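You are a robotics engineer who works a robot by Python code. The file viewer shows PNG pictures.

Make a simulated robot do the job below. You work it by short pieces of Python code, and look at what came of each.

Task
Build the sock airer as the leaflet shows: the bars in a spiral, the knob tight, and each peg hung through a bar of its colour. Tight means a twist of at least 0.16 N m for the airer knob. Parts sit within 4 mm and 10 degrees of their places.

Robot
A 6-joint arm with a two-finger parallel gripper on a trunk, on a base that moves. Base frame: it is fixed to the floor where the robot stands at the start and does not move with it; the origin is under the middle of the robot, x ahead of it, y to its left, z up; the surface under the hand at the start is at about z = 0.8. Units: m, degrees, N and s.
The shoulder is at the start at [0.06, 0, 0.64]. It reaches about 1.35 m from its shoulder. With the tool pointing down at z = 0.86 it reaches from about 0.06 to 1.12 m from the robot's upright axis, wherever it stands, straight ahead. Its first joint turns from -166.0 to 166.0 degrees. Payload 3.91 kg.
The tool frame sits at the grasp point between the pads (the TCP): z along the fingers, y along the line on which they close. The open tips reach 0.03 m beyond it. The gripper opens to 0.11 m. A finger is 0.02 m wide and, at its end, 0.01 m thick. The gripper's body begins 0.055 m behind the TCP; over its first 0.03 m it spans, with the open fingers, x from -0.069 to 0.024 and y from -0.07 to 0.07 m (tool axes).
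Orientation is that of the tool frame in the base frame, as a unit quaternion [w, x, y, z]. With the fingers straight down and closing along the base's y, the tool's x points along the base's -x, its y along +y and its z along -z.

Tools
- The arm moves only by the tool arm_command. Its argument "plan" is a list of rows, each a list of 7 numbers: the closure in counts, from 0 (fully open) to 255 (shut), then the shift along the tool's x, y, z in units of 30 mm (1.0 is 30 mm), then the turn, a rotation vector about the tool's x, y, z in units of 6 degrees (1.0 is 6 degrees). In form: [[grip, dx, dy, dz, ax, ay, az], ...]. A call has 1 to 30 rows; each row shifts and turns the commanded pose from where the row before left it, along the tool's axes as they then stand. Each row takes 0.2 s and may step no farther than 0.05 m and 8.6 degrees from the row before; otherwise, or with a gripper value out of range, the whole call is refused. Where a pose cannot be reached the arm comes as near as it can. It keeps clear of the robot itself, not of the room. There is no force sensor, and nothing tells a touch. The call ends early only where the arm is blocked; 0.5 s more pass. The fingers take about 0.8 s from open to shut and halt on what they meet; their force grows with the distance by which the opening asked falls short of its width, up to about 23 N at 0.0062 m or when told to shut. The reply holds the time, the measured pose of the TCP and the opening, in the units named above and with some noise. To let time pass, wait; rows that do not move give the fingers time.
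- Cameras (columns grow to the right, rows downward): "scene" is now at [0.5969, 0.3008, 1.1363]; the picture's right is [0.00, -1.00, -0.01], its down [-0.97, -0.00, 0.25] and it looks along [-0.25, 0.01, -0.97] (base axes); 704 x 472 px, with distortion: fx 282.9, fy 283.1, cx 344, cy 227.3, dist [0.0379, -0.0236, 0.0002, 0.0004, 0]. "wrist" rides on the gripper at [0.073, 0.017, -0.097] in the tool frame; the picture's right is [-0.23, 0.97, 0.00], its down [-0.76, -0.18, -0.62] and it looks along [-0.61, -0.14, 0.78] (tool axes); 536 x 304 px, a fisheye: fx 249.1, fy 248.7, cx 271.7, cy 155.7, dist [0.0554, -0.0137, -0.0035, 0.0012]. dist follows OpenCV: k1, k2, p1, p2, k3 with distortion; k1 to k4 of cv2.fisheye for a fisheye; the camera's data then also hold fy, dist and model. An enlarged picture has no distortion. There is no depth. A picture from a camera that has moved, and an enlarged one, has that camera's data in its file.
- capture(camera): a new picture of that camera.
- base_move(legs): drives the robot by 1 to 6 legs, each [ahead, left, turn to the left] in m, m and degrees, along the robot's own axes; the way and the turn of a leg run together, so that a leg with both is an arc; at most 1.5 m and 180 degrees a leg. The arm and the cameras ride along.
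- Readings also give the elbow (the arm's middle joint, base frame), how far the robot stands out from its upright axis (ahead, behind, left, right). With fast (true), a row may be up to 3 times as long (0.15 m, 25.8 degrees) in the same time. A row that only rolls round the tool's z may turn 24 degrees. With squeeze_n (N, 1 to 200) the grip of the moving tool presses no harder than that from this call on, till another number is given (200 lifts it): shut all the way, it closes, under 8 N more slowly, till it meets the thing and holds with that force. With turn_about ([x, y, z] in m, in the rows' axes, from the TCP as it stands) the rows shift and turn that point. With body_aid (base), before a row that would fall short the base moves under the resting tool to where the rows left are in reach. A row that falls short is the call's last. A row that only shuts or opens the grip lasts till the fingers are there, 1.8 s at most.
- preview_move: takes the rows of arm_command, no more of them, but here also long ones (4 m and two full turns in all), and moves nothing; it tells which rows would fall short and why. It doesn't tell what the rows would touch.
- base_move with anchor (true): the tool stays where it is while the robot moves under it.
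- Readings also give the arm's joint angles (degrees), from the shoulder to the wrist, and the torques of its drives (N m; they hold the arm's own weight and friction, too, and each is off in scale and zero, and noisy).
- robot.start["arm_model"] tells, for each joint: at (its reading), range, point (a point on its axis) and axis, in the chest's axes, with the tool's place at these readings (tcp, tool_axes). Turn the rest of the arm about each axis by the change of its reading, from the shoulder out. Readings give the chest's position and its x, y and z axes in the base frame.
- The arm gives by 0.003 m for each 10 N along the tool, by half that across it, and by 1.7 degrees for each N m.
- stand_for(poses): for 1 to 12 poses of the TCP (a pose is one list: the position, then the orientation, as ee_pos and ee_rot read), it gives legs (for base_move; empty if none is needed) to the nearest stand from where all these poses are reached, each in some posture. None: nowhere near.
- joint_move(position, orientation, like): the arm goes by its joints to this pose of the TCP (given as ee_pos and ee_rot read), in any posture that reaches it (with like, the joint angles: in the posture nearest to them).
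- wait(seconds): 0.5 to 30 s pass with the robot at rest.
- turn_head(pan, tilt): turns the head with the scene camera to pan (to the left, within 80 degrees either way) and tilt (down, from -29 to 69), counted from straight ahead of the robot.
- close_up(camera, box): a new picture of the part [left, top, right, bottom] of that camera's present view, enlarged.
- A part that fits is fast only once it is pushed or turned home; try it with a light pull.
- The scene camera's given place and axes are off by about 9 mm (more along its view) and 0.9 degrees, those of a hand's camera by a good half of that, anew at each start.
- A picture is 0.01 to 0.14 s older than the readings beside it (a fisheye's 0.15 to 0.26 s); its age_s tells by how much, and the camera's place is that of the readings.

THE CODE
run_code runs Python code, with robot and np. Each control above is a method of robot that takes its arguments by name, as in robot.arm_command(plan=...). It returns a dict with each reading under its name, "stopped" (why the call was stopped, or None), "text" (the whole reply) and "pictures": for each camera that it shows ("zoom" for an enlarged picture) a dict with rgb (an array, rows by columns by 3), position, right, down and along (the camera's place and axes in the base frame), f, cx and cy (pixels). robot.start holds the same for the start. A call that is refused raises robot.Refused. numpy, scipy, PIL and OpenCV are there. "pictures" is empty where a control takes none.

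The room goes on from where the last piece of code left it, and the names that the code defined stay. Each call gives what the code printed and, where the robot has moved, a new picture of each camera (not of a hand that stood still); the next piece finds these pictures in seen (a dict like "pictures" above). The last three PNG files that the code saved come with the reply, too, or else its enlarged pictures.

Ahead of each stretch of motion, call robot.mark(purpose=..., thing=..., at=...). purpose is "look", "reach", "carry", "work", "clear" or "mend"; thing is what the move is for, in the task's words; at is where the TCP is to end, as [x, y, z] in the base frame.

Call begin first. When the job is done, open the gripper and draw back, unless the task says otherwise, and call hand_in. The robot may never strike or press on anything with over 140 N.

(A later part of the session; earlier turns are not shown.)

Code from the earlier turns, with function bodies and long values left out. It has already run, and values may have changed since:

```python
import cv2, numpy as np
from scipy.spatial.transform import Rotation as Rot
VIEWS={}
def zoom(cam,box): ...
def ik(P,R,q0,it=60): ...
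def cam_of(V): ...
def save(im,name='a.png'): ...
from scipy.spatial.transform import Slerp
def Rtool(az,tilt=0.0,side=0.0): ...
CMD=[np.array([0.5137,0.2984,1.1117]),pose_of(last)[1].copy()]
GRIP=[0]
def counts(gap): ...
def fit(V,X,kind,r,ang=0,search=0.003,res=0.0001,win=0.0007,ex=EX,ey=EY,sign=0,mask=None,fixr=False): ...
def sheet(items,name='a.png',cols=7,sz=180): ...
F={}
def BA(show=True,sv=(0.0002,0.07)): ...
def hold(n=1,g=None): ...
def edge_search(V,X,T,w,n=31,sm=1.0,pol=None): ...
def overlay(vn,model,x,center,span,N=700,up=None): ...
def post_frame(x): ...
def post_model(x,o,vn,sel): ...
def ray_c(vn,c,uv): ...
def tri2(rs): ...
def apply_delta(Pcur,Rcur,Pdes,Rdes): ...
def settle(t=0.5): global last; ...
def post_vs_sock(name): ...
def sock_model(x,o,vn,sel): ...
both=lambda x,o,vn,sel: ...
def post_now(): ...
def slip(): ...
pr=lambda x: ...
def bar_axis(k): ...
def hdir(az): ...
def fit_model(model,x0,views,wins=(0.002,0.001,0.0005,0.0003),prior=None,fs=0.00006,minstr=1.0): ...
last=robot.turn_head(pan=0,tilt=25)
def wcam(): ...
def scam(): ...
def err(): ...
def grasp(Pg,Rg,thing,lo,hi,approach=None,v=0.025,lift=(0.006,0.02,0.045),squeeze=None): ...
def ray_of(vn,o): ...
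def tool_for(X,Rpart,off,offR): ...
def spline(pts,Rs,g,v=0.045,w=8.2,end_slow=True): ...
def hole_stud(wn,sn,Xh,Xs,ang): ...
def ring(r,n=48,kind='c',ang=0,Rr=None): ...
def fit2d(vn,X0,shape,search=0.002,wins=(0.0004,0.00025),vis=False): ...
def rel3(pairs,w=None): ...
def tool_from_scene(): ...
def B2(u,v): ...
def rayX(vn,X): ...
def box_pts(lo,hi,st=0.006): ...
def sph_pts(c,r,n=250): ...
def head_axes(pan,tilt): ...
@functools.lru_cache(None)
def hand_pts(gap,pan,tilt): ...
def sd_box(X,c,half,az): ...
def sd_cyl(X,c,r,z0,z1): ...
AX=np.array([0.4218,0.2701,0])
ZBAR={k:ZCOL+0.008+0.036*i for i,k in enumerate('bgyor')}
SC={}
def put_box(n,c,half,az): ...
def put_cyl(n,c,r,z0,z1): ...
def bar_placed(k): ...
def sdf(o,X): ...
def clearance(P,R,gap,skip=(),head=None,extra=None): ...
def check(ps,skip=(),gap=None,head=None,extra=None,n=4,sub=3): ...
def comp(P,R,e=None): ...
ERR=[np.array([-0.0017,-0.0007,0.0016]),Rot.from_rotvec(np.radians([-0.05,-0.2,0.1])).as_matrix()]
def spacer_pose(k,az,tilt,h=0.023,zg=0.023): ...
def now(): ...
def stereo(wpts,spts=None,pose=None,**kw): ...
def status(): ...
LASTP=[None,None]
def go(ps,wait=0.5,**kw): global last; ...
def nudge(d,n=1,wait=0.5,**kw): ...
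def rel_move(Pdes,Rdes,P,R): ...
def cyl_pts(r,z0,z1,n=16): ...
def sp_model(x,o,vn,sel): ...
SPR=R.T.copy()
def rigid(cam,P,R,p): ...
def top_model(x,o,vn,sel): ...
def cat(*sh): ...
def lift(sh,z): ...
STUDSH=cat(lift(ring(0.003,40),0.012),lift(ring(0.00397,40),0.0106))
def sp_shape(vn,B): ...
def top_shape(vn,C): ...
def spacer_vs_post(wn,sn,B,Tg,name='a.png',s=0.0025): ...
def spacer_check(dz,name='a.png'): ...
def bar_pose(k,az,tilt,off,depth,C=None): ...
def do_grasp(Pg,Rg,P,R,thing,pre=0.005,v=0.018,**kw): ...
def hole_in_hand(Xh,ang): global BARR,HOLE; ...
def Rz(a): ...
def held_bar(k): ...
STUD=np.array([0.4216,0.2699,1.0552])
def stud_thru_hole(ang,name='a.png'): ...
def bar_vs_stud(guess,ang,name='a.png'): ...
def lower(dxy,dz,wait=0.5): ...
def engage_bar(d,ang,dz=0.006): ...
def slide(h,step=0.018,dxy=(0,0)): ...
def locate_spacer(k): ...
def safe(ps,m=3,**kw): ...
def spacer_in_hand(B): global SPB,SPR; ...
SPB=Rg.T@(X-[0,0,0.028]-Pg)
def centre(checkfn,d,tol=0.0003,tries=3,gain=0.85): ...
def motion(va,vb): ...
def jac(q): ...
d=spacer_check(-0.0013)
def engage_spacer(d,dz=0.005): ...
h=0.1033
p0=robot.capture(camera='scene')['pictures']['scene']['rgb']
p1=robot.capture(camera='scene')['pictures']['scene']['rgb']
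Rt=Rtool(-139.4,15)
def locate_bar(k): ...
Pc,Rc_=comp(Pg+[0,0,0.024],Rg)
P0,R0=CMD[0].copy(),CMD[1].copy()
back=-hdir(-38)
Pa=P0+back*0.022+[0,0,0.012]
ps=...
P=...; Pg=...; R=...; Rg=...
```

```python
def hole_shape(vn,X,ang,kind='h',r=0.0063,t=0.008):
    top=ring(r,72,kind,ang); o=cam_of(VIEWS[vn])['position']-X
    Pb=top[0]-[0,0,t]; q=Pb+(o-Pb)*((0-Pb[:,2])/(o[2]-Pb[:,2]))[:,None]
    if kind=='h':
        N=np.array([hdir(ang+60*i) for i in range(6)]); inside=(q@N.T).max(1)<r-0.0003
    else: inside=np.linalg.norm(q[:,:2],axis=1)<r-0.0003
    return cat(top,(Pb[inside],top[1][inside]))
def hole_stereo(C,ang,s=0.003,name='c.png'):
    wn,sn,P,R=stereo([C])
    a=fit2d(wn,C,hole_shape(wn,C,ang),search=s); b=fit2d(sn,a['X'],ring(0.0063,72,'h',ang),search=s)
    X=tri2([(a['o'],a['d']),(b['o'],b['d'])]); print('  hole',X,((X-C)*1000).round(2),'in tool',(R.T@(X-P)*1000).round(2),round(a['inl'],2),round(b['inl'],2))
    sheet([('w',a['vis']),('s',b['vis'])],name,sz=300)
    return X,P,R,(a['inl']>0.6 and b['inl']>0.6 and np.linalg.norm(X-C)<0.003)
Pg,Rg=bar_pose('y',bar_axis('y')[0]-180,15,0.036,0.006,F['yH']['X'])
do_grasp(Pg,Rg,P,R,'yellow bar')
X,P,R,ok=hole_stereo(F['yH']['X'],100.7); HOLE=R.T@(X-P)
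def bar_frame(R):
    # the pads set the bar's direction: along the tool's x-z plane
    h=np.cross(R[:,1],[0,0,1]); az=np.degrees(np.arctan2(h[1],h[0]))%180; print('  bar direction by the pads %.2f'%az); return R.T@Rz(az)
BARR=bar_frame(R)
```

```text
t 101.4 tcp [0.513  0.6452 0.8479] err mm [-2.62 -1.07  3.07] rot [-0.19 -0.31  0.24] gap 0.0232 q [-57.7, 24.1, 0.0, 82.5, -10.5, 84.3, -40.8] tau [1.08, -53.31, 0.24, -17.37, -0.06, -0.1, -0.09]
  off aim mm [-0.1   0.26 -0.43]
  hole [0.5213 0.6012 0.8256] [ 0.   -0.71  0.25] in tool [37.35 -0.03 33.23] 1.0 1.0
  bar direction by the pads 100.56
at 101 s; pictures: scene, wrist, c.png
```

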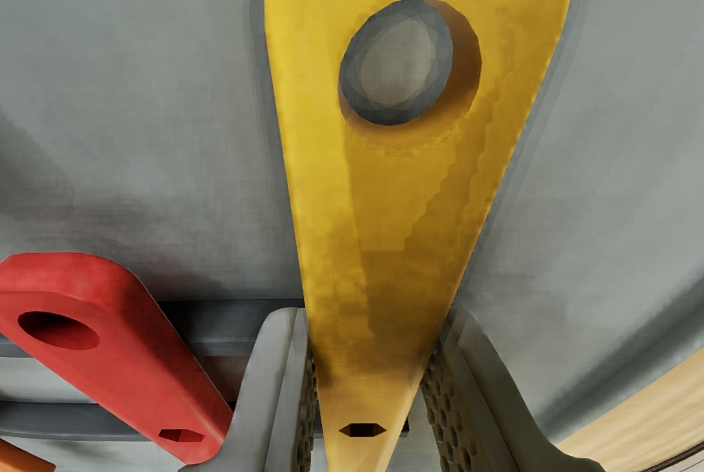

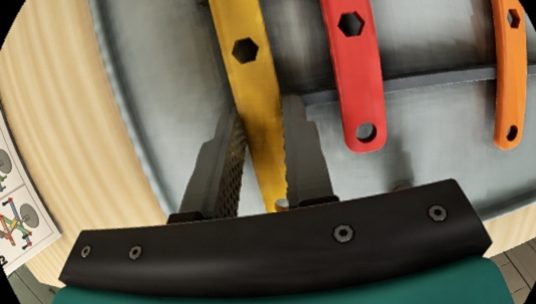

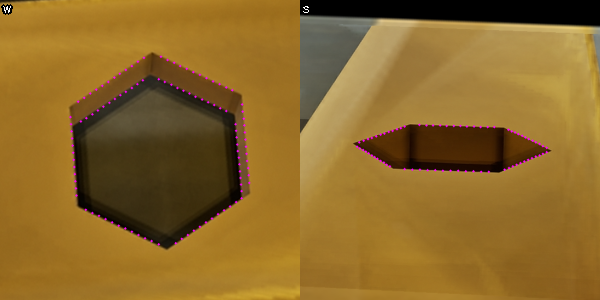

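```python
def stud_thru_hole(ang,name='a.png'):
    P,R=now(); Xh=P+R@HOLE
    wn,sn,P,R=stereo([Xh],pose=(P,R))
    h=fit2d(wn,Xh,hole_shape(wn,Xh,ang),search=0.0015); h2=fit2d(sn,Xh,ring(0.0063,72,'h',ang),search=0.0015)
    s=fit2d(wn,STUD-[0,0,0.012],STUDSH,search=0.003)
    Xs=s['o']+s['d']*((STUD[2]-0.012-s['o'][2])/s['d'][2])+[0,0,0.012]
    Xh2=tri2([(h['o'],h['d']),(h2['o'],h2['d'])])
    sheet([(f"hole {h['inl']:.2f}",h['vis']),(f"stud {s['inl']:.2f}",s['vis']),(f"hole {h2['inl']:.2f}",h2['vis'])],name,sz=380)
    print('  hole moved in grip mm',(R.T@(Xh2-Xh)*1000).round(2),'stud at',Xs,'stud top - hole mm',((Xs-h['X'])*1000).round(2))
    return Xs-h['X']
def bar_vs_stud(guess,ang,name='a.png'):
    P,R=now(); Xh=P+R@HOLE
    wn,sn,P,R=stereo([Xh],[Xh,Xh+guess],pose=(P,R)); prs=[];it=[]
    for vn in (wn,sn):
        h=fit2d(vn,Xh,hole_shape(vn,Xh,ang) if vn==wn and guess[2]<0.004 else ring(0.0063,72,'h',ang),search=0.0012)
        sh=ring(0.003) if vn==sn else (STUDSH[0]-[0,0,0.012],STUDSH[1])
        s=fit2d(vn,h['X']+guess,sh,search=0.0014 if vn==sn else 0.002)
        prs.append((h,s)); it+=[(f"{vn} hole {h['inl']:.2f}",h['vis']),(f"stud {s['inl']:.2f}",s['vis'])]
    sheet(it,name,sz=350); dlt=rel3(prs)
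    print('  stud top - hole mm',(dlt*1000).round(2),'misfit',[round(float(np.linalg.norm(np.cross(a['X']+dlt-b['o'],b['d']))*1000),2) for a,b in prs],'hole by pose',Xh)
    return dlt
del SC['bary']
STUD=np.array([0.4213,0.2699,1.0554])
Pt,Rt=tool_for(STUD+[0,0,0.012],Rz(40.6),HOLE,BARR); Pc,Rc_=comp(Pt,Rt); P0,R0=CMD[0].copy(),CMD[1].copy()
sl=Slerp([0,1],Rot.from_matrix([R0,Rc_])); Pa=P0+[0,0,0.007]
ps=[(Pa,R0,255)]+spline([Pa,P0+[-0.003,-0.008,0.055],[0.49,0.52,1.05],[0.47,0.37,Pc[2]+0.022],Pc+[0,0,0.008]],[R0,R0,sl(0.4).as_matrix(),sl(0.85).as_matrix(),Rc_],255)+[(Pc,Rc_,255)]
if ok and safe(ps,m=2.5,gap=0.024,extra=held_bar('y'),skip=(('held','railL'),('held','railR'),('finger','railL'))):
    robot.mark(purpose='carry', thing='yellow bar', at=Pt.tolist())
    go(ps); d=stud_thru_hole(40.6)
```

```text
clearance [(('held', 'stud'), (3.8, 13)), (('finger', 'floor'), (12.4, 0)), (('held', 'floor'), (13.1, 0)), (('held', 'post'), (15.8, 13))]
  rows 14 q min [-57.  -4.   0.  77. -10.  85. -42.] max [-37.  25.   0.  94.  -1. 108.  -3.]
t 105.4 tcp [0.4552 0.2979 1.0917] err mm [-1.95 -2.21  4.24] rot [ 0.05 -0.01  0.46] gap 0.0232 q [-37.5, -4.5, 0.0, 93.4, -1.1, 106.1, -3.4] tau [1.12, -23.61, 0.1, -17.78, 0.03, -0.02, -0.13]
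  hole moved in grip mm [-0.01  0.53 -0.13] stud at [0.4221 0.2699 1.0554] stud top - hole mm [  0.7    1.32 -14.13]
at 105 s; pictures: scene, wrist, a.png
```

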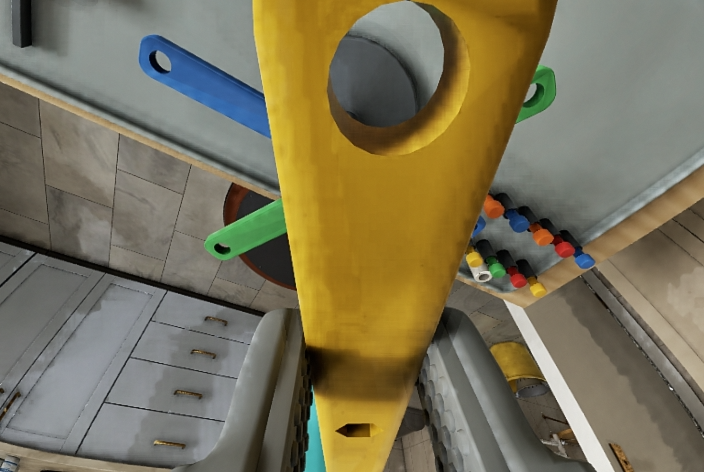

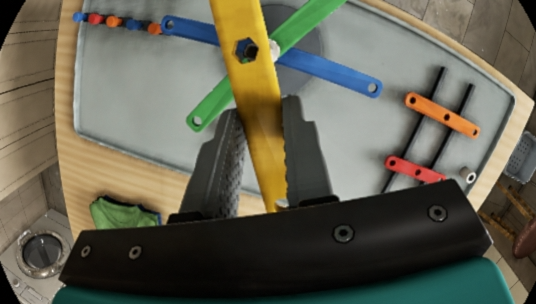

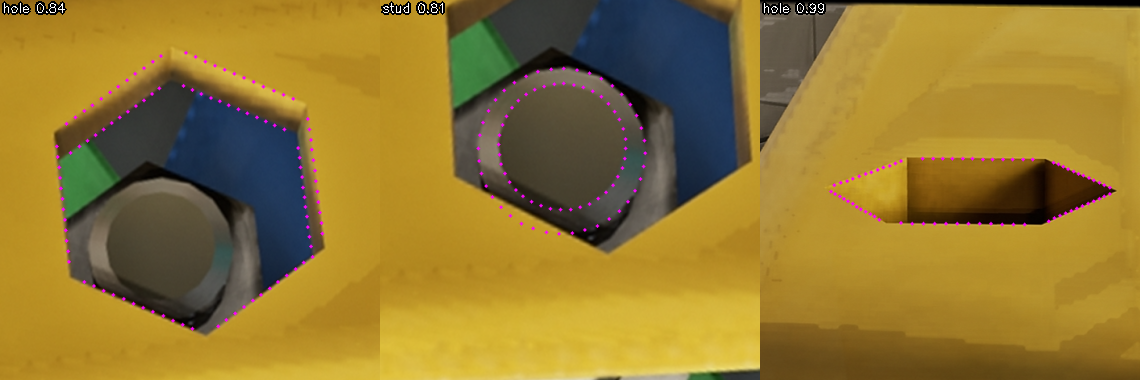

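```python
lower(d*0.9,-0.0158)
d=bar_vs_stud(np.array([0,0,0.0023]),40.6)
```

```text
t 107.0 tcp [0.4557 0.2999 1.0755] err mm [-2.17 -1.43  3.81] rot [ 0.06 -0.04  0.46] gap 0.0232 q [-37.6, -4.5, 0.0, 95.1, -1.0, 104.4, -3.3] tau [1.31, -23.58, 0.22, -17.82, 0.06, -0.01, -0.1]
  stud top - hole mm [ 0.29 -0.62  2.33] misfit [0.02, 0.02] hole by pose [0.4218 0.2705 1.0533]
at 107 s; pictures: scene, wrist, a.png
```

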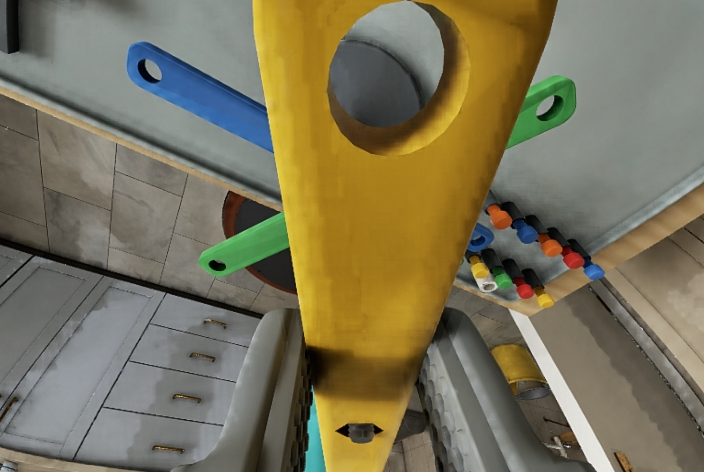

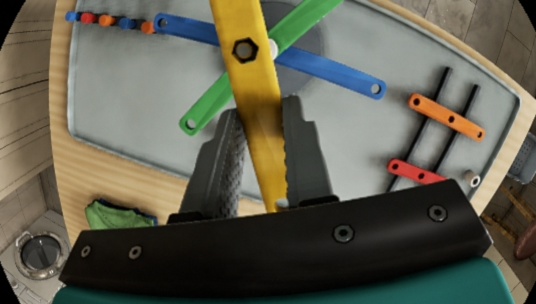

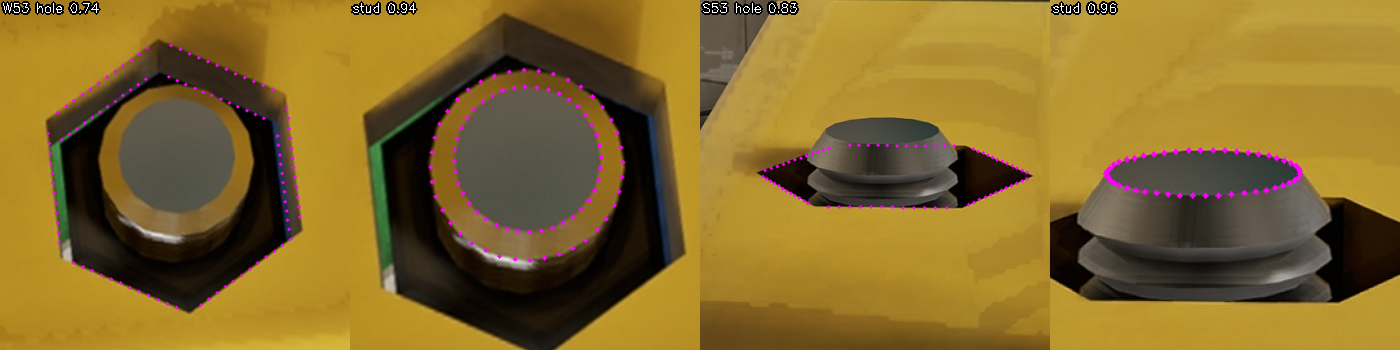

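```python
def centre(checkfn,d,tol,tries=3):
    est=[CMD[0][:2]+d[:2]*0.55]
    for i in range(tries):
        if np.linalg.norm(d[:2])<tol: break
        if i: est.append(CMD[0][:2]+d[:2]*0.8)
        nudge(np.r_[np.mean(est[-2:],0)-CMD[0][:2],0]); d=checkfn(d)
    return d,np.linalg.norm(d[:2])<tol
d,ok=centre(lambda d:bar_vs_stud(np.array([0,0,d[2]]),40.6),d,0.00024)
if ok:
    d2=engage_bar(d*[0,0,1],40.6,dz=0.005)
```

```text
t 107.8 tcp [0.4557 0.2999 1.0755] err mm [-2.33 -1.09  3.81] rot [ 0.06 -0.04  0.46] gap 0.0232 q [-37.6, -4.5, 0.0, 95.1, -1.0, 104.4, -3.3] tau [1.18, -23.54, 0.36, -17.58, 0.02, -0.03, -0.09]
  stud top - hole mm [ 0.28 -0.61  2.33] misfit [0.02, 0.02] hole by pose [0.4218 0.2705 1.0533]
t 108.6 tcp [0.4557 0.2999 1.0755] err mm [-2.44 -0.84  3.81] rot [ 0.06 -0.04  0.46] gap 0.0232 q [-37.6, -4.5, 0.0, 95.1, -1.0, 104.4, -3.3] tau [0.99, -23.62, 0.27, -17.6, 0.03, -0.05, -0.08]
  stud top - hole mm [ 0.3  -0.62  2.33] misfit [0.02, 0.02] hole by pose [0.4218 0.2705 1.0533]
t 109.8 tcp [0.4564 0.2992 1.0757] err mm [-1.87 -1.19  3.97] rot [ 0.05 -0.06  0.44] gap 0.0232 q [-37.5, -4.5, 0.0, 95.1, -1.0, 104.5, -3.4] tau [1.01, -23.95, 0.38, -17.34, 0.05, -0.11, -0.09]
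  stud top - hole mm [-0.15  0.43  2.23] misfit [0.08, 0.08] hole by pose [0.4226 0.2698 1.0534]
at 110 s; pictures: scene, wrist, a.png
```

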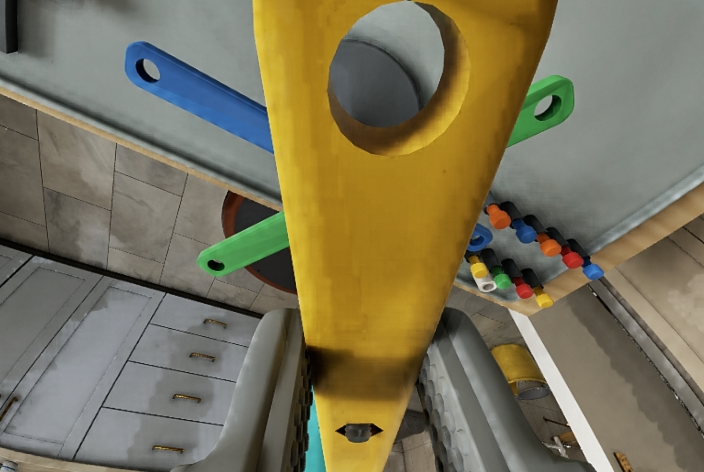

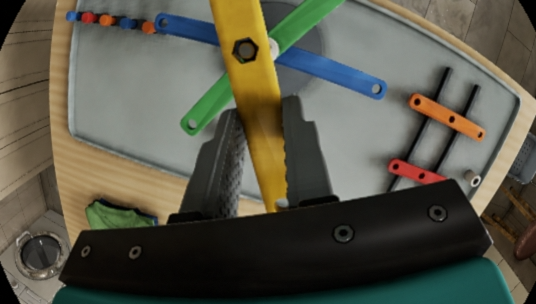

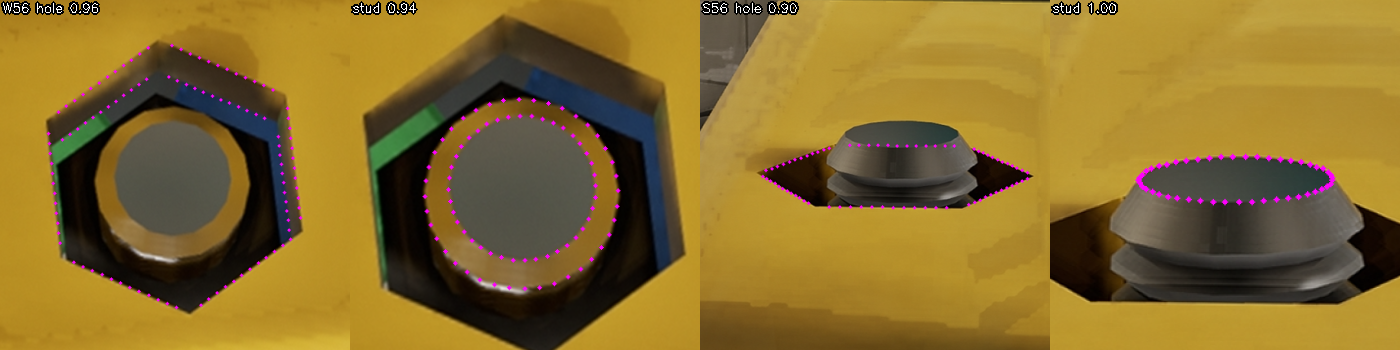

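```python
def fine(dxy,dz=0.0,s=0.00118):
    """small sideways correction by two steps that are each above the dead band"""
    dxy=np.r_[dxy[:2],0]; r=CMD[0]*[1,1,0]-[0.06,0,0]; r/=np.linalg.norm(r); t=np.array([-r[1],r[0],0]); over=np.zeros(3)
    for u in (r,t):
        c=dxy@u
        if 0.00012<abs(c)<s: over+=np.sign(c)*s*u
    P1=CMD[0]+dxy+[0,0,dz]
    go(([(P1+over-[0,0,dz/2],CMD[1].copy(),GRIP[0])] if over.any() else [])+[(P1,CMD[1].copy(),GRIP[0])])
fine(d); d=bar_vs_stud(np.array([0,0,d[2]]),40.6)
```

```text
t 111.0 tcp [0.4562 0.2996 1.076 ] err mm [-1.89 -1.21  4.27] rot [ 0.06 -0.07  0.44] gap 0.0232 q [-37.6, -4.5, 0.0, 95.0, -1.0, 104.5, -3.3] tau [1.09, -23.69, 0.15, -17.58, 0.05, -0.13, -0.06]
  stud top - hole mm [-0.09 -0.14  1.87] misfit [0.03, 0.03] hole by pose [0.4224 0.2702 1.0537]
at 111 s; pictures: scene, wrist, a.png
```

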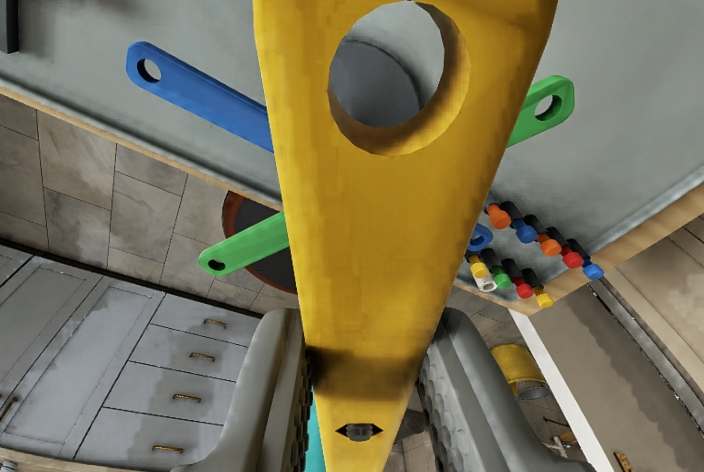

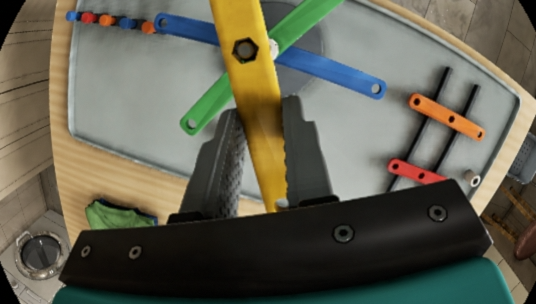

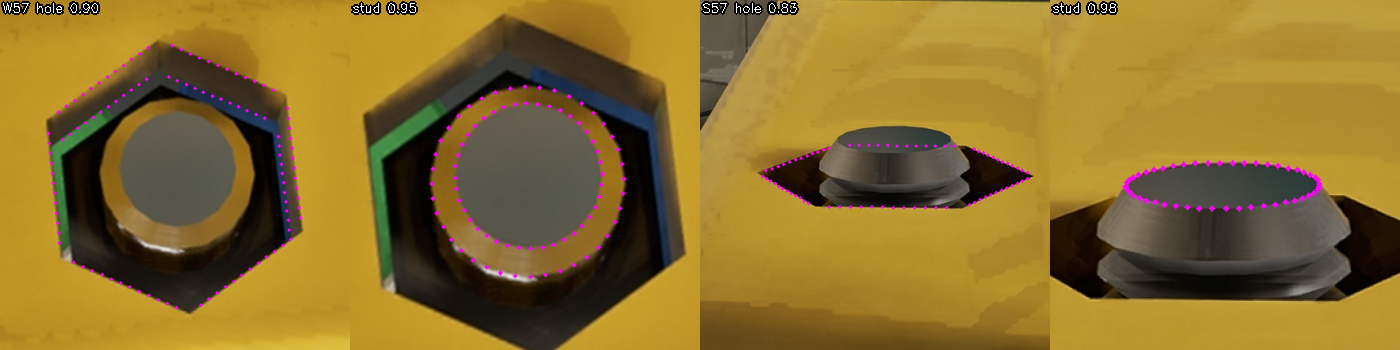

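```python
d2=engage_bar(d*[0,0,1],40.6,dz=0.0055)
if abs(d2[2]-d[2]-0.0055)<0.0011:
    h=0.0839-d2[2]-0.0002; P,R=now(); print(clearance(P-[0,0,h],R,0.024)[:4])
    robot.mark(purpose='carry', thing='yellow bar', at=(P-[0,0,h]).tolist())
    go(slide(h),wait=0); print('hole by pose',LASTP[0]+LASTP[1]@HOLE,'seat',ZBAR['y'])
```

```text
t 112.6 tcp [0.4558 0.2993 1.0702] err mm [-2.35 -1.47  4.04] rot [ 0.05 -0.09  0.46] gap 0.0232 q [-37.6, -4.5, 0.0, 95.8, -1.0, 103.9, -3.3] tau [1.07, -23.59, 0.45, -17.58, 0.04, 0.04, -0.08]
  stud top - hole mm [0.39 0.01 7.85] misfit [0.01, 0.01] hole by pose [0.422  0.2699 1.048 ]
[(18.0, 'finger', 'sp2'), (22.4, 'finger', 'post'), (30.8, 'palm', 'post'), (31.1, 'finger', 'barg')]
t 114.2 tcp [0.4566 0.2998 0.9939] err mm [-1.55 -1.01  3.51] rot [ 0.01 -0.    0.46] gap 0.0232 q [-37.5, -4.4, 0.0, 103.6, -1.0, 96.0, -3.2] tau [0.63, -23.46, 0.14, -18.41, 0.13, -0.28, -0.05]
hole by pose [0.4227 0.2704 0.9717] seat 0.9717
at 114 s; pictures: scene, wrist, a.png
```

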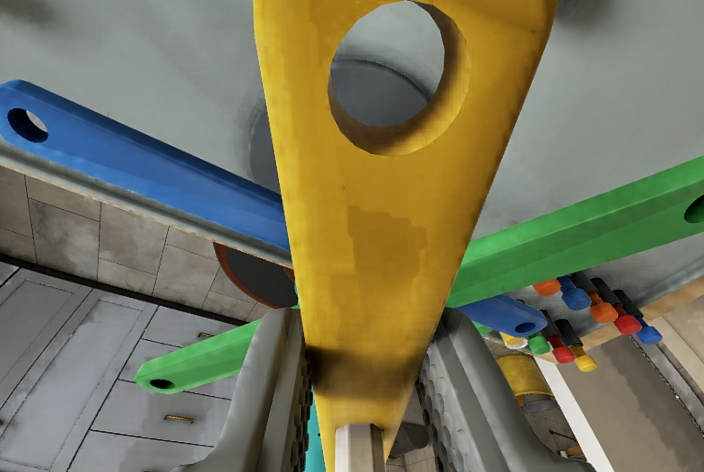

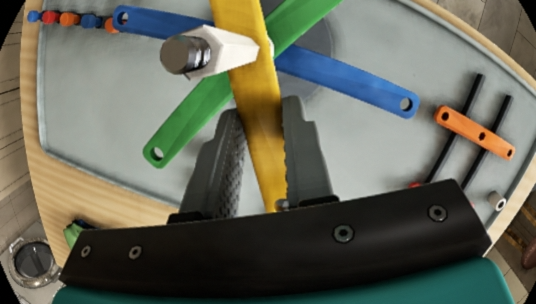

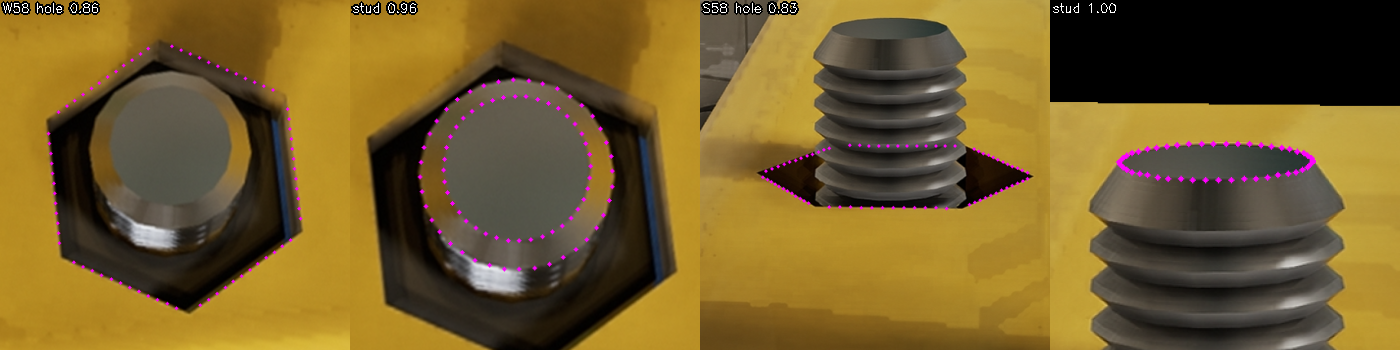

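```python
robot.mark(purpose='clear', thing='yellow bar', at=(LASTP[0]+[0,0,0.02]).tolist())
p0=zoom('scene',[300,380,418,459])['rgb']
go(hold(1,counts(0.034)),wait=0)
p1=zoom('scene',[300,380,418,459])['rgb']; save(np.hstack([p0,p1]),'c.png')
bar_placed('y')
Pg,Rg=spacer_pose('s1',-85,27); print(clearance(Pg,Rg,0.034)[:6])
Pc,Rc_=comp(Pg+[0,0,0.026],Rg); P0,R0=CMD[0].copy(),CMD[1].copy(); back=-hdir(-139.4)
Pa=P0+back*0.004+[0,0,0.018]
ps=[(Pa,R0,GRIP[0])]+spline([Pa,P0+[0.008,0.06,0.03],[0.44,0.56,0.97],Pc+[0.002,-0.015,0.03],Pc],[R0,Rtool(-128,17),Rtool(-100,24),Rc_,Rc_],GRIP[0])
if safe(ps):
    robot.mark(purpose='reach', thing='spacer', at=Pg.tolist())
    go(ps); X,P,R=locate_spacer('s1')
```

```text
t 114.8 tcp [0.4576 0.299  0.9933] err mm [-0.52 -1.79  2.96] rot [ 0.02  0.03 -0.1 ] gap 0.034 q [-37.4, -4.3, 0.0, 103.5, -0.9, 96.0, -2.9] tau [1.06, -24.15, 0.34, -17.63, 0.05, -0.12, -0.06]
[(5.2, 'finger', 's1'), (12.1, 'finger', 'floor'), (20.5, 'finger', 'rimL'), (28.4, 'head', 'floor'), (36.0, 'finger', 'barr'), (45.5, 'head', 'rimL')]
  clearance [(('finger', 'bary'), (4.9, 0)), (('finger', 's1'), (11.6, 11)), (('finger', 'sp2'), (23.0, 0)), (('finger', 'post'), (26.3, 0))]
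  rows 12 q min [-67.  -4.   0.  73. -13.  97. -29.] max [-38.  30.   0. 102.  -1. 104.  -3.]
t 118.2 tcp [0.415  0.7129 0.875 ] err mm [-2.36 -1.03  2.44] rot [-0.08 -0.18  0.37] gap 0.034 q [-66.7, 29.0, 0.0, 73.5, -12.8, 101.1, -28.1] tau [1.13, -57.78, 0.43, -17.05, -0.12, 0.09, -0.05]
  spacer top [0.4162 0.7025 0.8333] [-0.08 -0.02 -0.1 ] 0.9722222222222222 0.9305555555555556 0.007367757325066475 0.007377972517281462
at 118 s; pictures: scene, wrist, c.png, a.png
```

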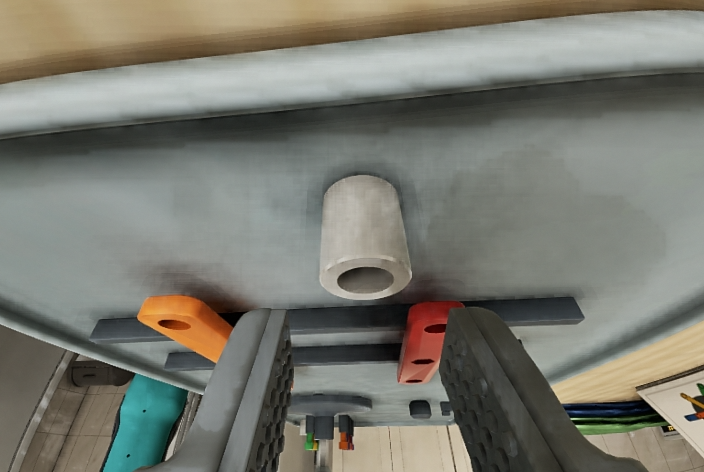

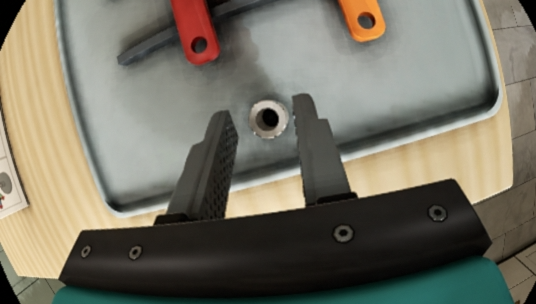

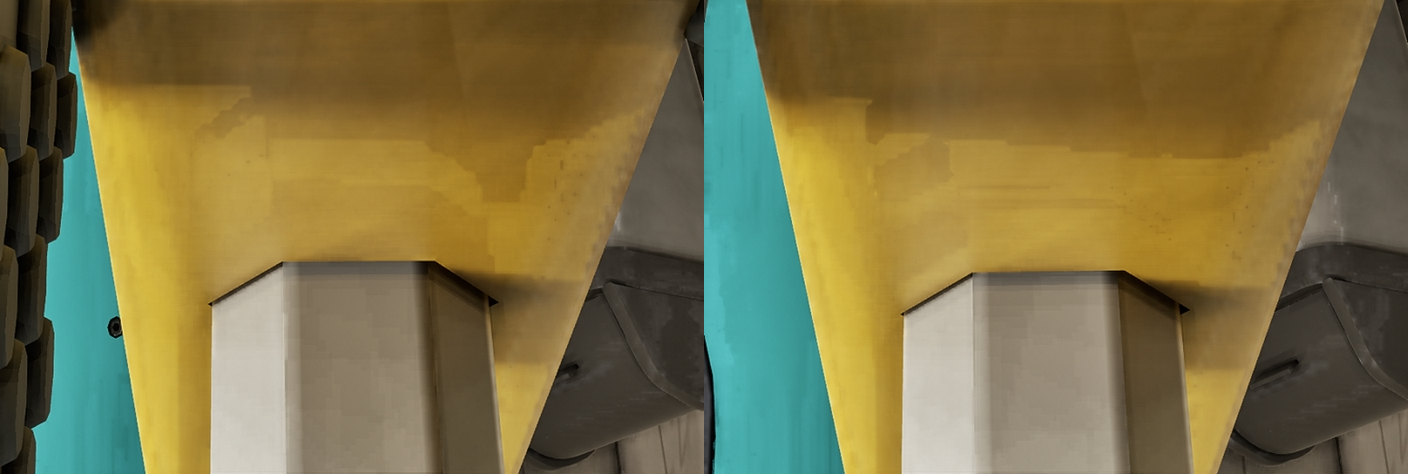

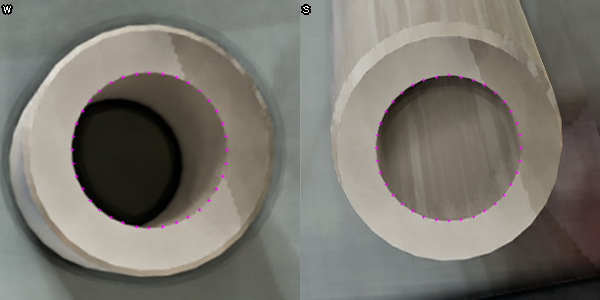

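```python
Rg=Rtool(-85,27); Pg=X-[0,0,0.005]-0.023*Rg[:,2]
do_grasp(Pg,Rg,P,R,'spacer')
P,R=LASTP; SPB=Rg.T@(X-[0,0,0.028]-Pg); spacer_in_hand(P+R@SPB)
del SC['s1']
STUD=np.array([0.4216,0.2700,1.0554]); ERR[0]=np.array([-0.002,-0.0012,0.0025])
Rt=Rtool(-70,27); Pt=STUD+[0,0,-0.007]-Rt@SPB; Pc,Rc_=comp(Pt,Rt); P0,R0=CMD[0].copy(),CMD[1].copy()
Pa=P0+[0,0,0.008]; Ph=Pc+[0,0,0.014]
ps=[(Pa,R0,255)]+spline([Pa,P0+[0,-0.015,0.06],[0.415,0.52,1.06],Ph+[0,0.05,0.012],Ph],[R0,R0,Rtool(-77,27),Rc_,Rc_],255)+[(Pc+[0,0,h],Rc_,255) for h in (0.012,0.006,0)]
held=SPB+cyl_pts(0.012,0,0.028)[:-1]@SPR.T
if 0.02<last['finger_gap']<0.025 and safe(ps,m=2.5,gap=0.024,extra=held,skip=(('held','floor'),)):
    robot.mark(purpose='carry', thing='spacer', at=Pt.tolist())
    go(ps); d=spacer_check(-0.005)
```

```text
t 119.7 tcp [0.4154 0.7127 0.8494] err mm [-2.31 -1.24  3.02] rot [-0.26 -0.13 -0.03] gap 0.0216 q [-66.7, 29.5, 0.0, 75.4, -12.5, 99.0, -27.2] tau [0.77, -57.7, 0.26, -17.32, -0.19, 0.14, -0.08]
  off aim mm [ 0.05 -0.2   0.59]
  spacer in tool [-10.63   0.03  44.08] [-0.04  0.35] [('W60', 58, 57), ('S60', 44, 22)]
  clearance [(('held', 'post'), (6.5, 16)), (('held', 'stud'), (7.6, 15)), (('finger', 'stud'), (10.6, 16)), (('finger', 'floor'), (14.8, 0))]
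  rows 17 q min [-67. -10.   0.  73. -24.  99. -65.] max [-48.  30.   0. 100. -12. 108. -28.]
t 124.2 tcp [0.4183 0.279  1.0932] err mm [-1.7  -2.12  3.19] rot [ 0.25 -0.21  0.26] gap 0.0216 q [-48.3, -10.2, 0.0, 100.2, -24.0, 102.1, -64.2] tau [0.93, -17.08, 0.26, -17.46, -0.44, -0.1, -0.11]
  hex top - spacer bottom mm [-0.73  1.44 -5.37] misfit [0.03, 0.03]
at 124 s; pictures: scene, wrist, c.png, a.png
```

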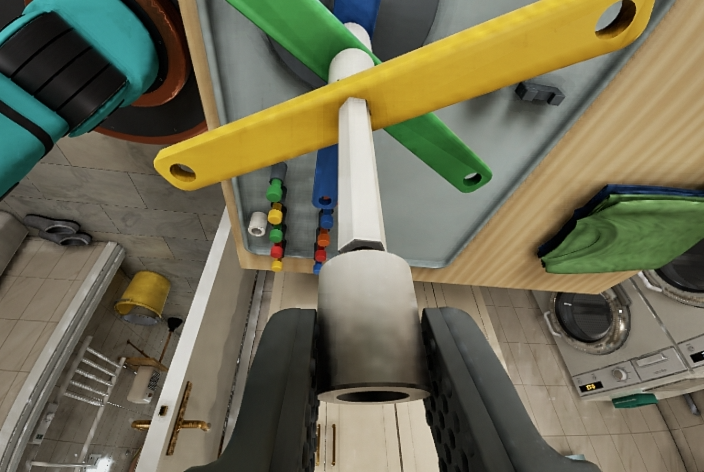

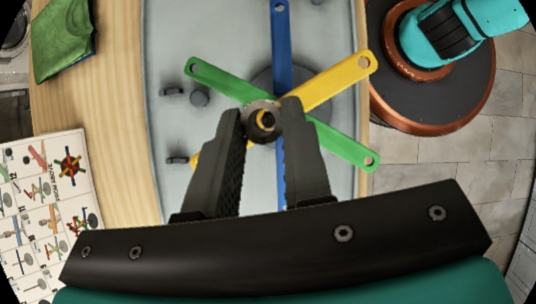

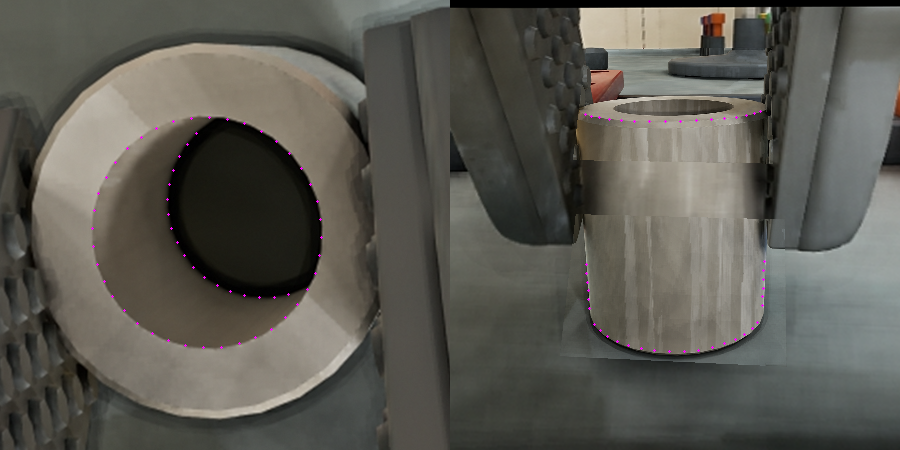

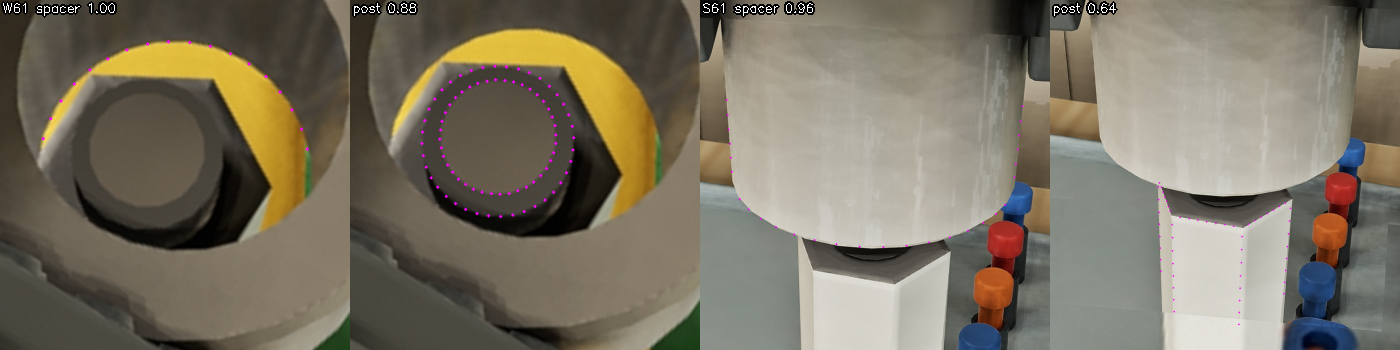

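```python
def centre(checkfn,d,tol,tries=2):
    for i in range(tries):
        if np.linalg.norm(d[:2])<tol: break
        fine(d); d=checkfn(d)
    return d,np.linalg.norm(d[:2])<tol
fine(d*0.85,dz=d[2]+0.0013); d=spacer_check(-0.0013)
d,ok=centre(lambda d:spacer_check(-0.0013),d,0.00033)
if ok: ok=engage_spacer(d); print(ok)
```

```text
t 125.4 tcp [0.4186 0.2807 1.0897] err mm [-0.84 -1.66  3.8 ] rot [ 0.25 -0.18  0.21] gap 0.0216 q [-48.5, -10.1, 0.0, 100.5, -24.0, 101.9, -63.9] tau [1.31, -17.35, 0.46, -17.49, -0.45, -0.11, -0.07]
  wrist view offset mm [-0.67 -0.64 -1.3 ] | sideways: wrist 0.88 head 0.71
t 126.4 tcp [0.4166 0.2794 1.0893] err mm [-2.16 -2.33  3.34] rot [ 0.29 -0.19  0.19] gap 0.0216 q [-48.5, -10.2, 0.0, 100.7, -23.9, 101.9, -63.8] tau [1.2, -17.29, 0.43, -17.38, -0.46, -0.12, -0.1]
  wrist view offset mm [ 0.85  0.51 -1.3 ] | sideways: wrist -0.99 head -1.00
t 127.6 tcp [0.4186 0.2799 1.0891] err mm [-1.03 -2.34  3.22] rot [ 0.24 -0.2   0.21] gap 0.0216 q [-48.4, -10.1, 0.0, 100.6, -24.0, 101.8, -63.9] tau [1.09, -17.36, 0.33, -17.31, -0.45, -0.11, -0.08]
  wrist view offset mm [-0.56  0.13 -1.3 ] | sideways: wrist 0.46 head 0.39
at 128 s; pictures: scene, wrist, a.png
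```

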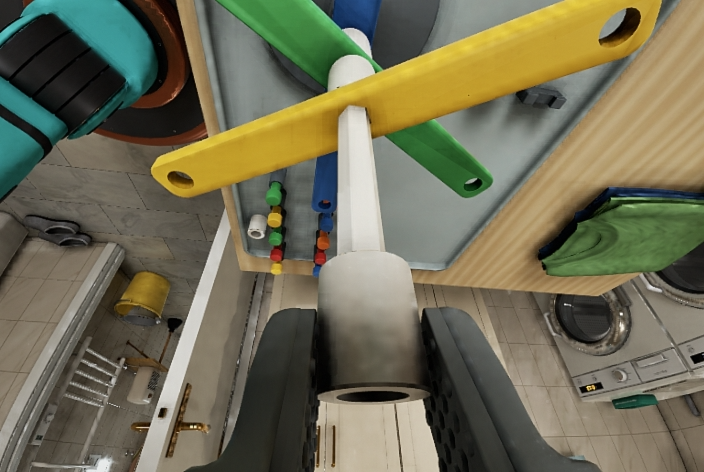

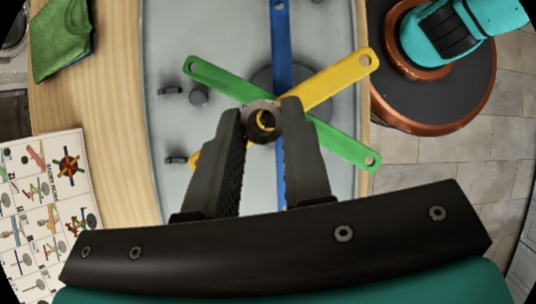

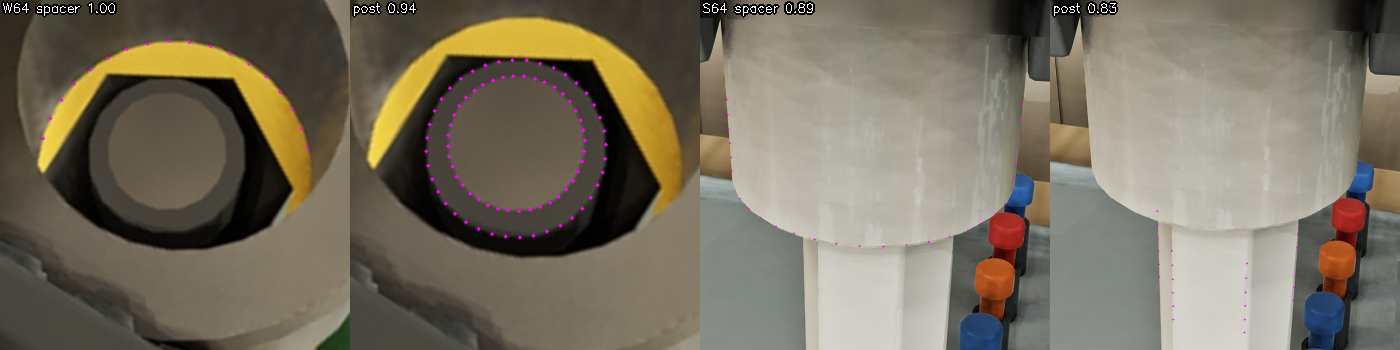

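```python
def engage_spacer(d,dz=0.005,gain=0.5):
    P0=CMD[0].copy(); z0=LASTP[0][2]; tau0=np.array(last['joint torques']); l=np.r_[d[:2]*gain,0]
    go([(P0+l+[0,0,-dz*f],CMD[1].copy(),255) for f in (0.15,0.55,1)])
    P,R=LASTP; B=P+R@SPB; wn,sn,P,R=stereo([B+[0,0,0.02]],[B+[0,0,0.003]],pose=(P,R))
    a=fit2d(sn,B,sp_shape(sn,B),search=0.003); s=fit2d(wn,B+[0,0,dz-0.0013],STUDSH,search=0.002); t=fit2d(wn,B+[0,0,0.028],ring(0.00735),search=0.003)
    print('  went down %.1f mm, torque change'%((z0-P[2])*1000),(last['joint torques']-tau0).round(1),'spacer shift in grip',((a['X']-B)*1000).round(2),((t['X']-B-[0,0,0.028])*1000).round(2),'stud off',((s['X']-t['X'])*1000).round(2))
    sheet([('top',t['vis']),('stud',s['vis']),('side',a['vis'])],'b.png',sz=350)
    return z0-P[2]>dz-0.0013 and np.linalg.norm(a['X']-B)<0.001 and (last['joint torques']-tau0)[3]<1.5
print(engage_spacer(d,dz=0.0035))
```

```text
t 129.3 tcp [0.418  0.2802 1.0856] err mm [-1.36 -2.16  3.17] rot [ 0.25 -0.2   0.21] gap 0.0216 q [-48.5, -10.1, 0.0, 101.0, -23.9, 101.5, -63.7] tau [1.07, -17.54, 0.41, -17.49, -0.39, -0.09, -0.05]
  went down 3.5 mm, torque change [-0.  -0.2  0.1 -0.2  0.1  0.   0. ] spacer shift in grip [ 0.13  0.16 -0.16] [ 0.16 -0.15  0.  ] stud off [ -0.49  -0.11 -25.87]
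True
at 129 s; pictures: scene, wrist, b.png
```

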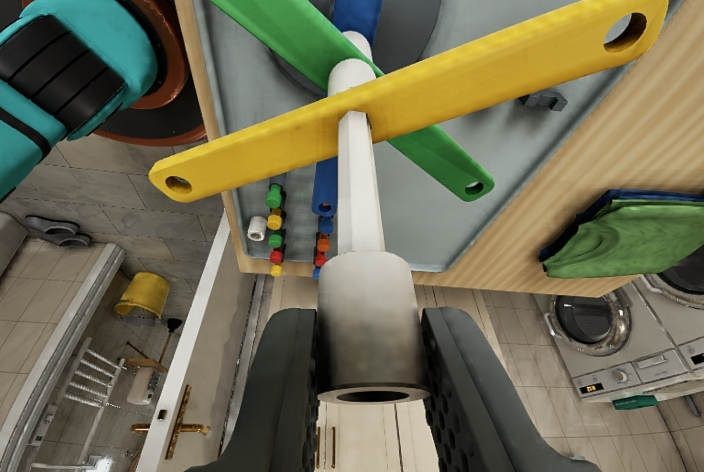

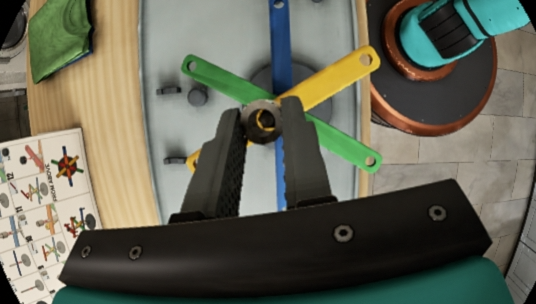

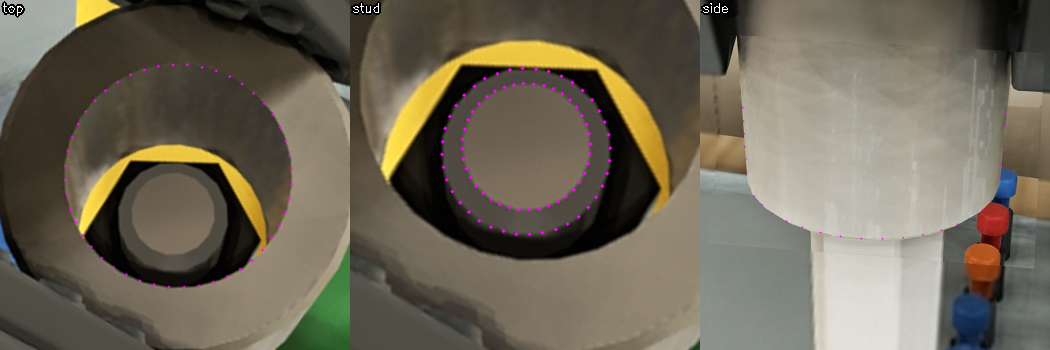

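```python
P,R=LASTP; h=0.0692
robot.mark(purpose='carry', thing='spacer', at=(P-[0,0,h]).tolist())
go(slide(h),wait=0); print('bottom by pose',LASTP[0]+LASTP[1]@SPB,'seat',ZBAR['y'])
robot.mark(purpose='clear', thing='spacer', at=(LASTP[0]+[-0.01,0.03,0.02]).tolist())
p0=robot.capture(camera='scene')['pictures']['scene']['rgb']
go(hold(1,counts(0.034)),wait=0)
p1=robot.capture(camera='scene')['pictures']['scene']['rgb']; save(np.hstack([p0,p1]),'b.png')
put_cyl('sp3',AX,0.012,ZBAR['y'],ZBAR['y']+0.028)
Pg,Rg=bar_pose('o',bar_axis('o')[0]-180,15,0.036,0.006); print(clearance(Pg,Rg,0.034)[:4])
Pc,Rc_=comp(Pg+[0,0,0.024],Rg); P0,R0=CMD[0].copy(),CMD[1].copy(); back=-hdir(-70)
Pa=P0+back*0.024+[0,0,0.01]
ps=[(Pa,R0,GRIP[0])]+spline([Pa,P0+back*0.08+[0,0,0.012],[0.365,0.50,0.97],Pc+[0.002,-0.015,0.03],Pc],[R0,Rtool(-72,24),Rtool(-76,18),Rc_,Rc_],GRIP[0])
if safe(ps):
    robot.mark(purpose='reach', thing='orange bar', at=Pg.tolist())
    go(ps); X,P,R,ok=hole_stereo(F['oH']['X'],100.7)
    if ok:
        Pg,Rg=bar_pose('o',bar_axis('o')[0]-180,15,0.036,0.006,X)
        do_grasp(Pg,Rg,P,R,'orange bar')
        X,P,R,ok=hole_stereo(X,100.7,name='a.png'); HOLE=R.T@(X-P); BARR=bar_frame(R)
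```

```text
t 130.8 tcp [0.4184 0.281  1.0166] err mm [-0.98 -1.36  3.4 ] rot [-0.01 -0.08  0.11] gap 0.0216 q [-48.5, -10.0, 0.0, 108.2, -23.6, 95.1, -60.7] tau [1.77, -17.64, 0.47, -17.23, -0.53, -0.41, -0.13]
bottom by pose [0.4219 0.271  0.9725] seat 0.9717
t 131.4 tcp [0.4192 0.2802 1.0164] err mm [-0.21 -2.12  3.21] rot [-0.05 -0.06  0.12] gap 0.0337 q [-48.4, -10.0, 0.0, 108.2, -23.6, 95.1, -60.8] tau [0.78, -17.8, 0.07, -17.39, -0.46, -0.03, -0.05]
[(1.7, 'finger', 'railL'), (5.0, 'finger', 'baro'), (11.4, 'finger', 'floor'), (39.9, 'head', 'rimL')]
  clearance [(('finger', 'sp3'), (4.5, 0)), (('finger', 'post'), (9.5, 0)), (('finger', 'bary'), (15.9, 0)), (('finger', 'baro'), (16.1, 9))]
  rows 10 q min [-67.  -9.   0.  94. -23.  84. -59.] max [-51.  14.   0. 106.  -8.  97. -32.]
t 134.4 tcp [0.351  0.6117 0.8746] err mm [-2.77 -1.89  4.73] rot [0.04 0.03 0.21] gap 0.0337 q [-67.1, 13.6, 0.0, 94.9, -8.1, 84.0, -31.9] tau [1.42, -42.45, 0.11, -17.15, -0.12, -0.2, -0.09]
  hole [0.36   0.5687 0.8251] [ 0.11 -0.69 -0.28] in tool [29.68 -1.06 59.14] 0.91 1.0
t 135.8 tcp [0.3518 0.6123 0.8481] err mm [-2.8  -1.32  4.74] rot [ 0.04 -0.01  0.24] gap 0.0233 q [-67.0, 14.3, 0.0, 96.9, -8.4, 81.3, -31.5] tau [2.13, -41.29, 0.57, -16.52, -0.31, -0.14, -0.09]
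  off aim mm [-0.03  0.56  0.01]
  hole [0.36   0.5692 0.8255] [0.03 0.48 0.46] in tool [36.53 -0.01 33.12] 0.98 1.0
  bar direction by the pads 100.78
at 136 s; pictures: scene, wrist, b.png, c.png, a.png
```

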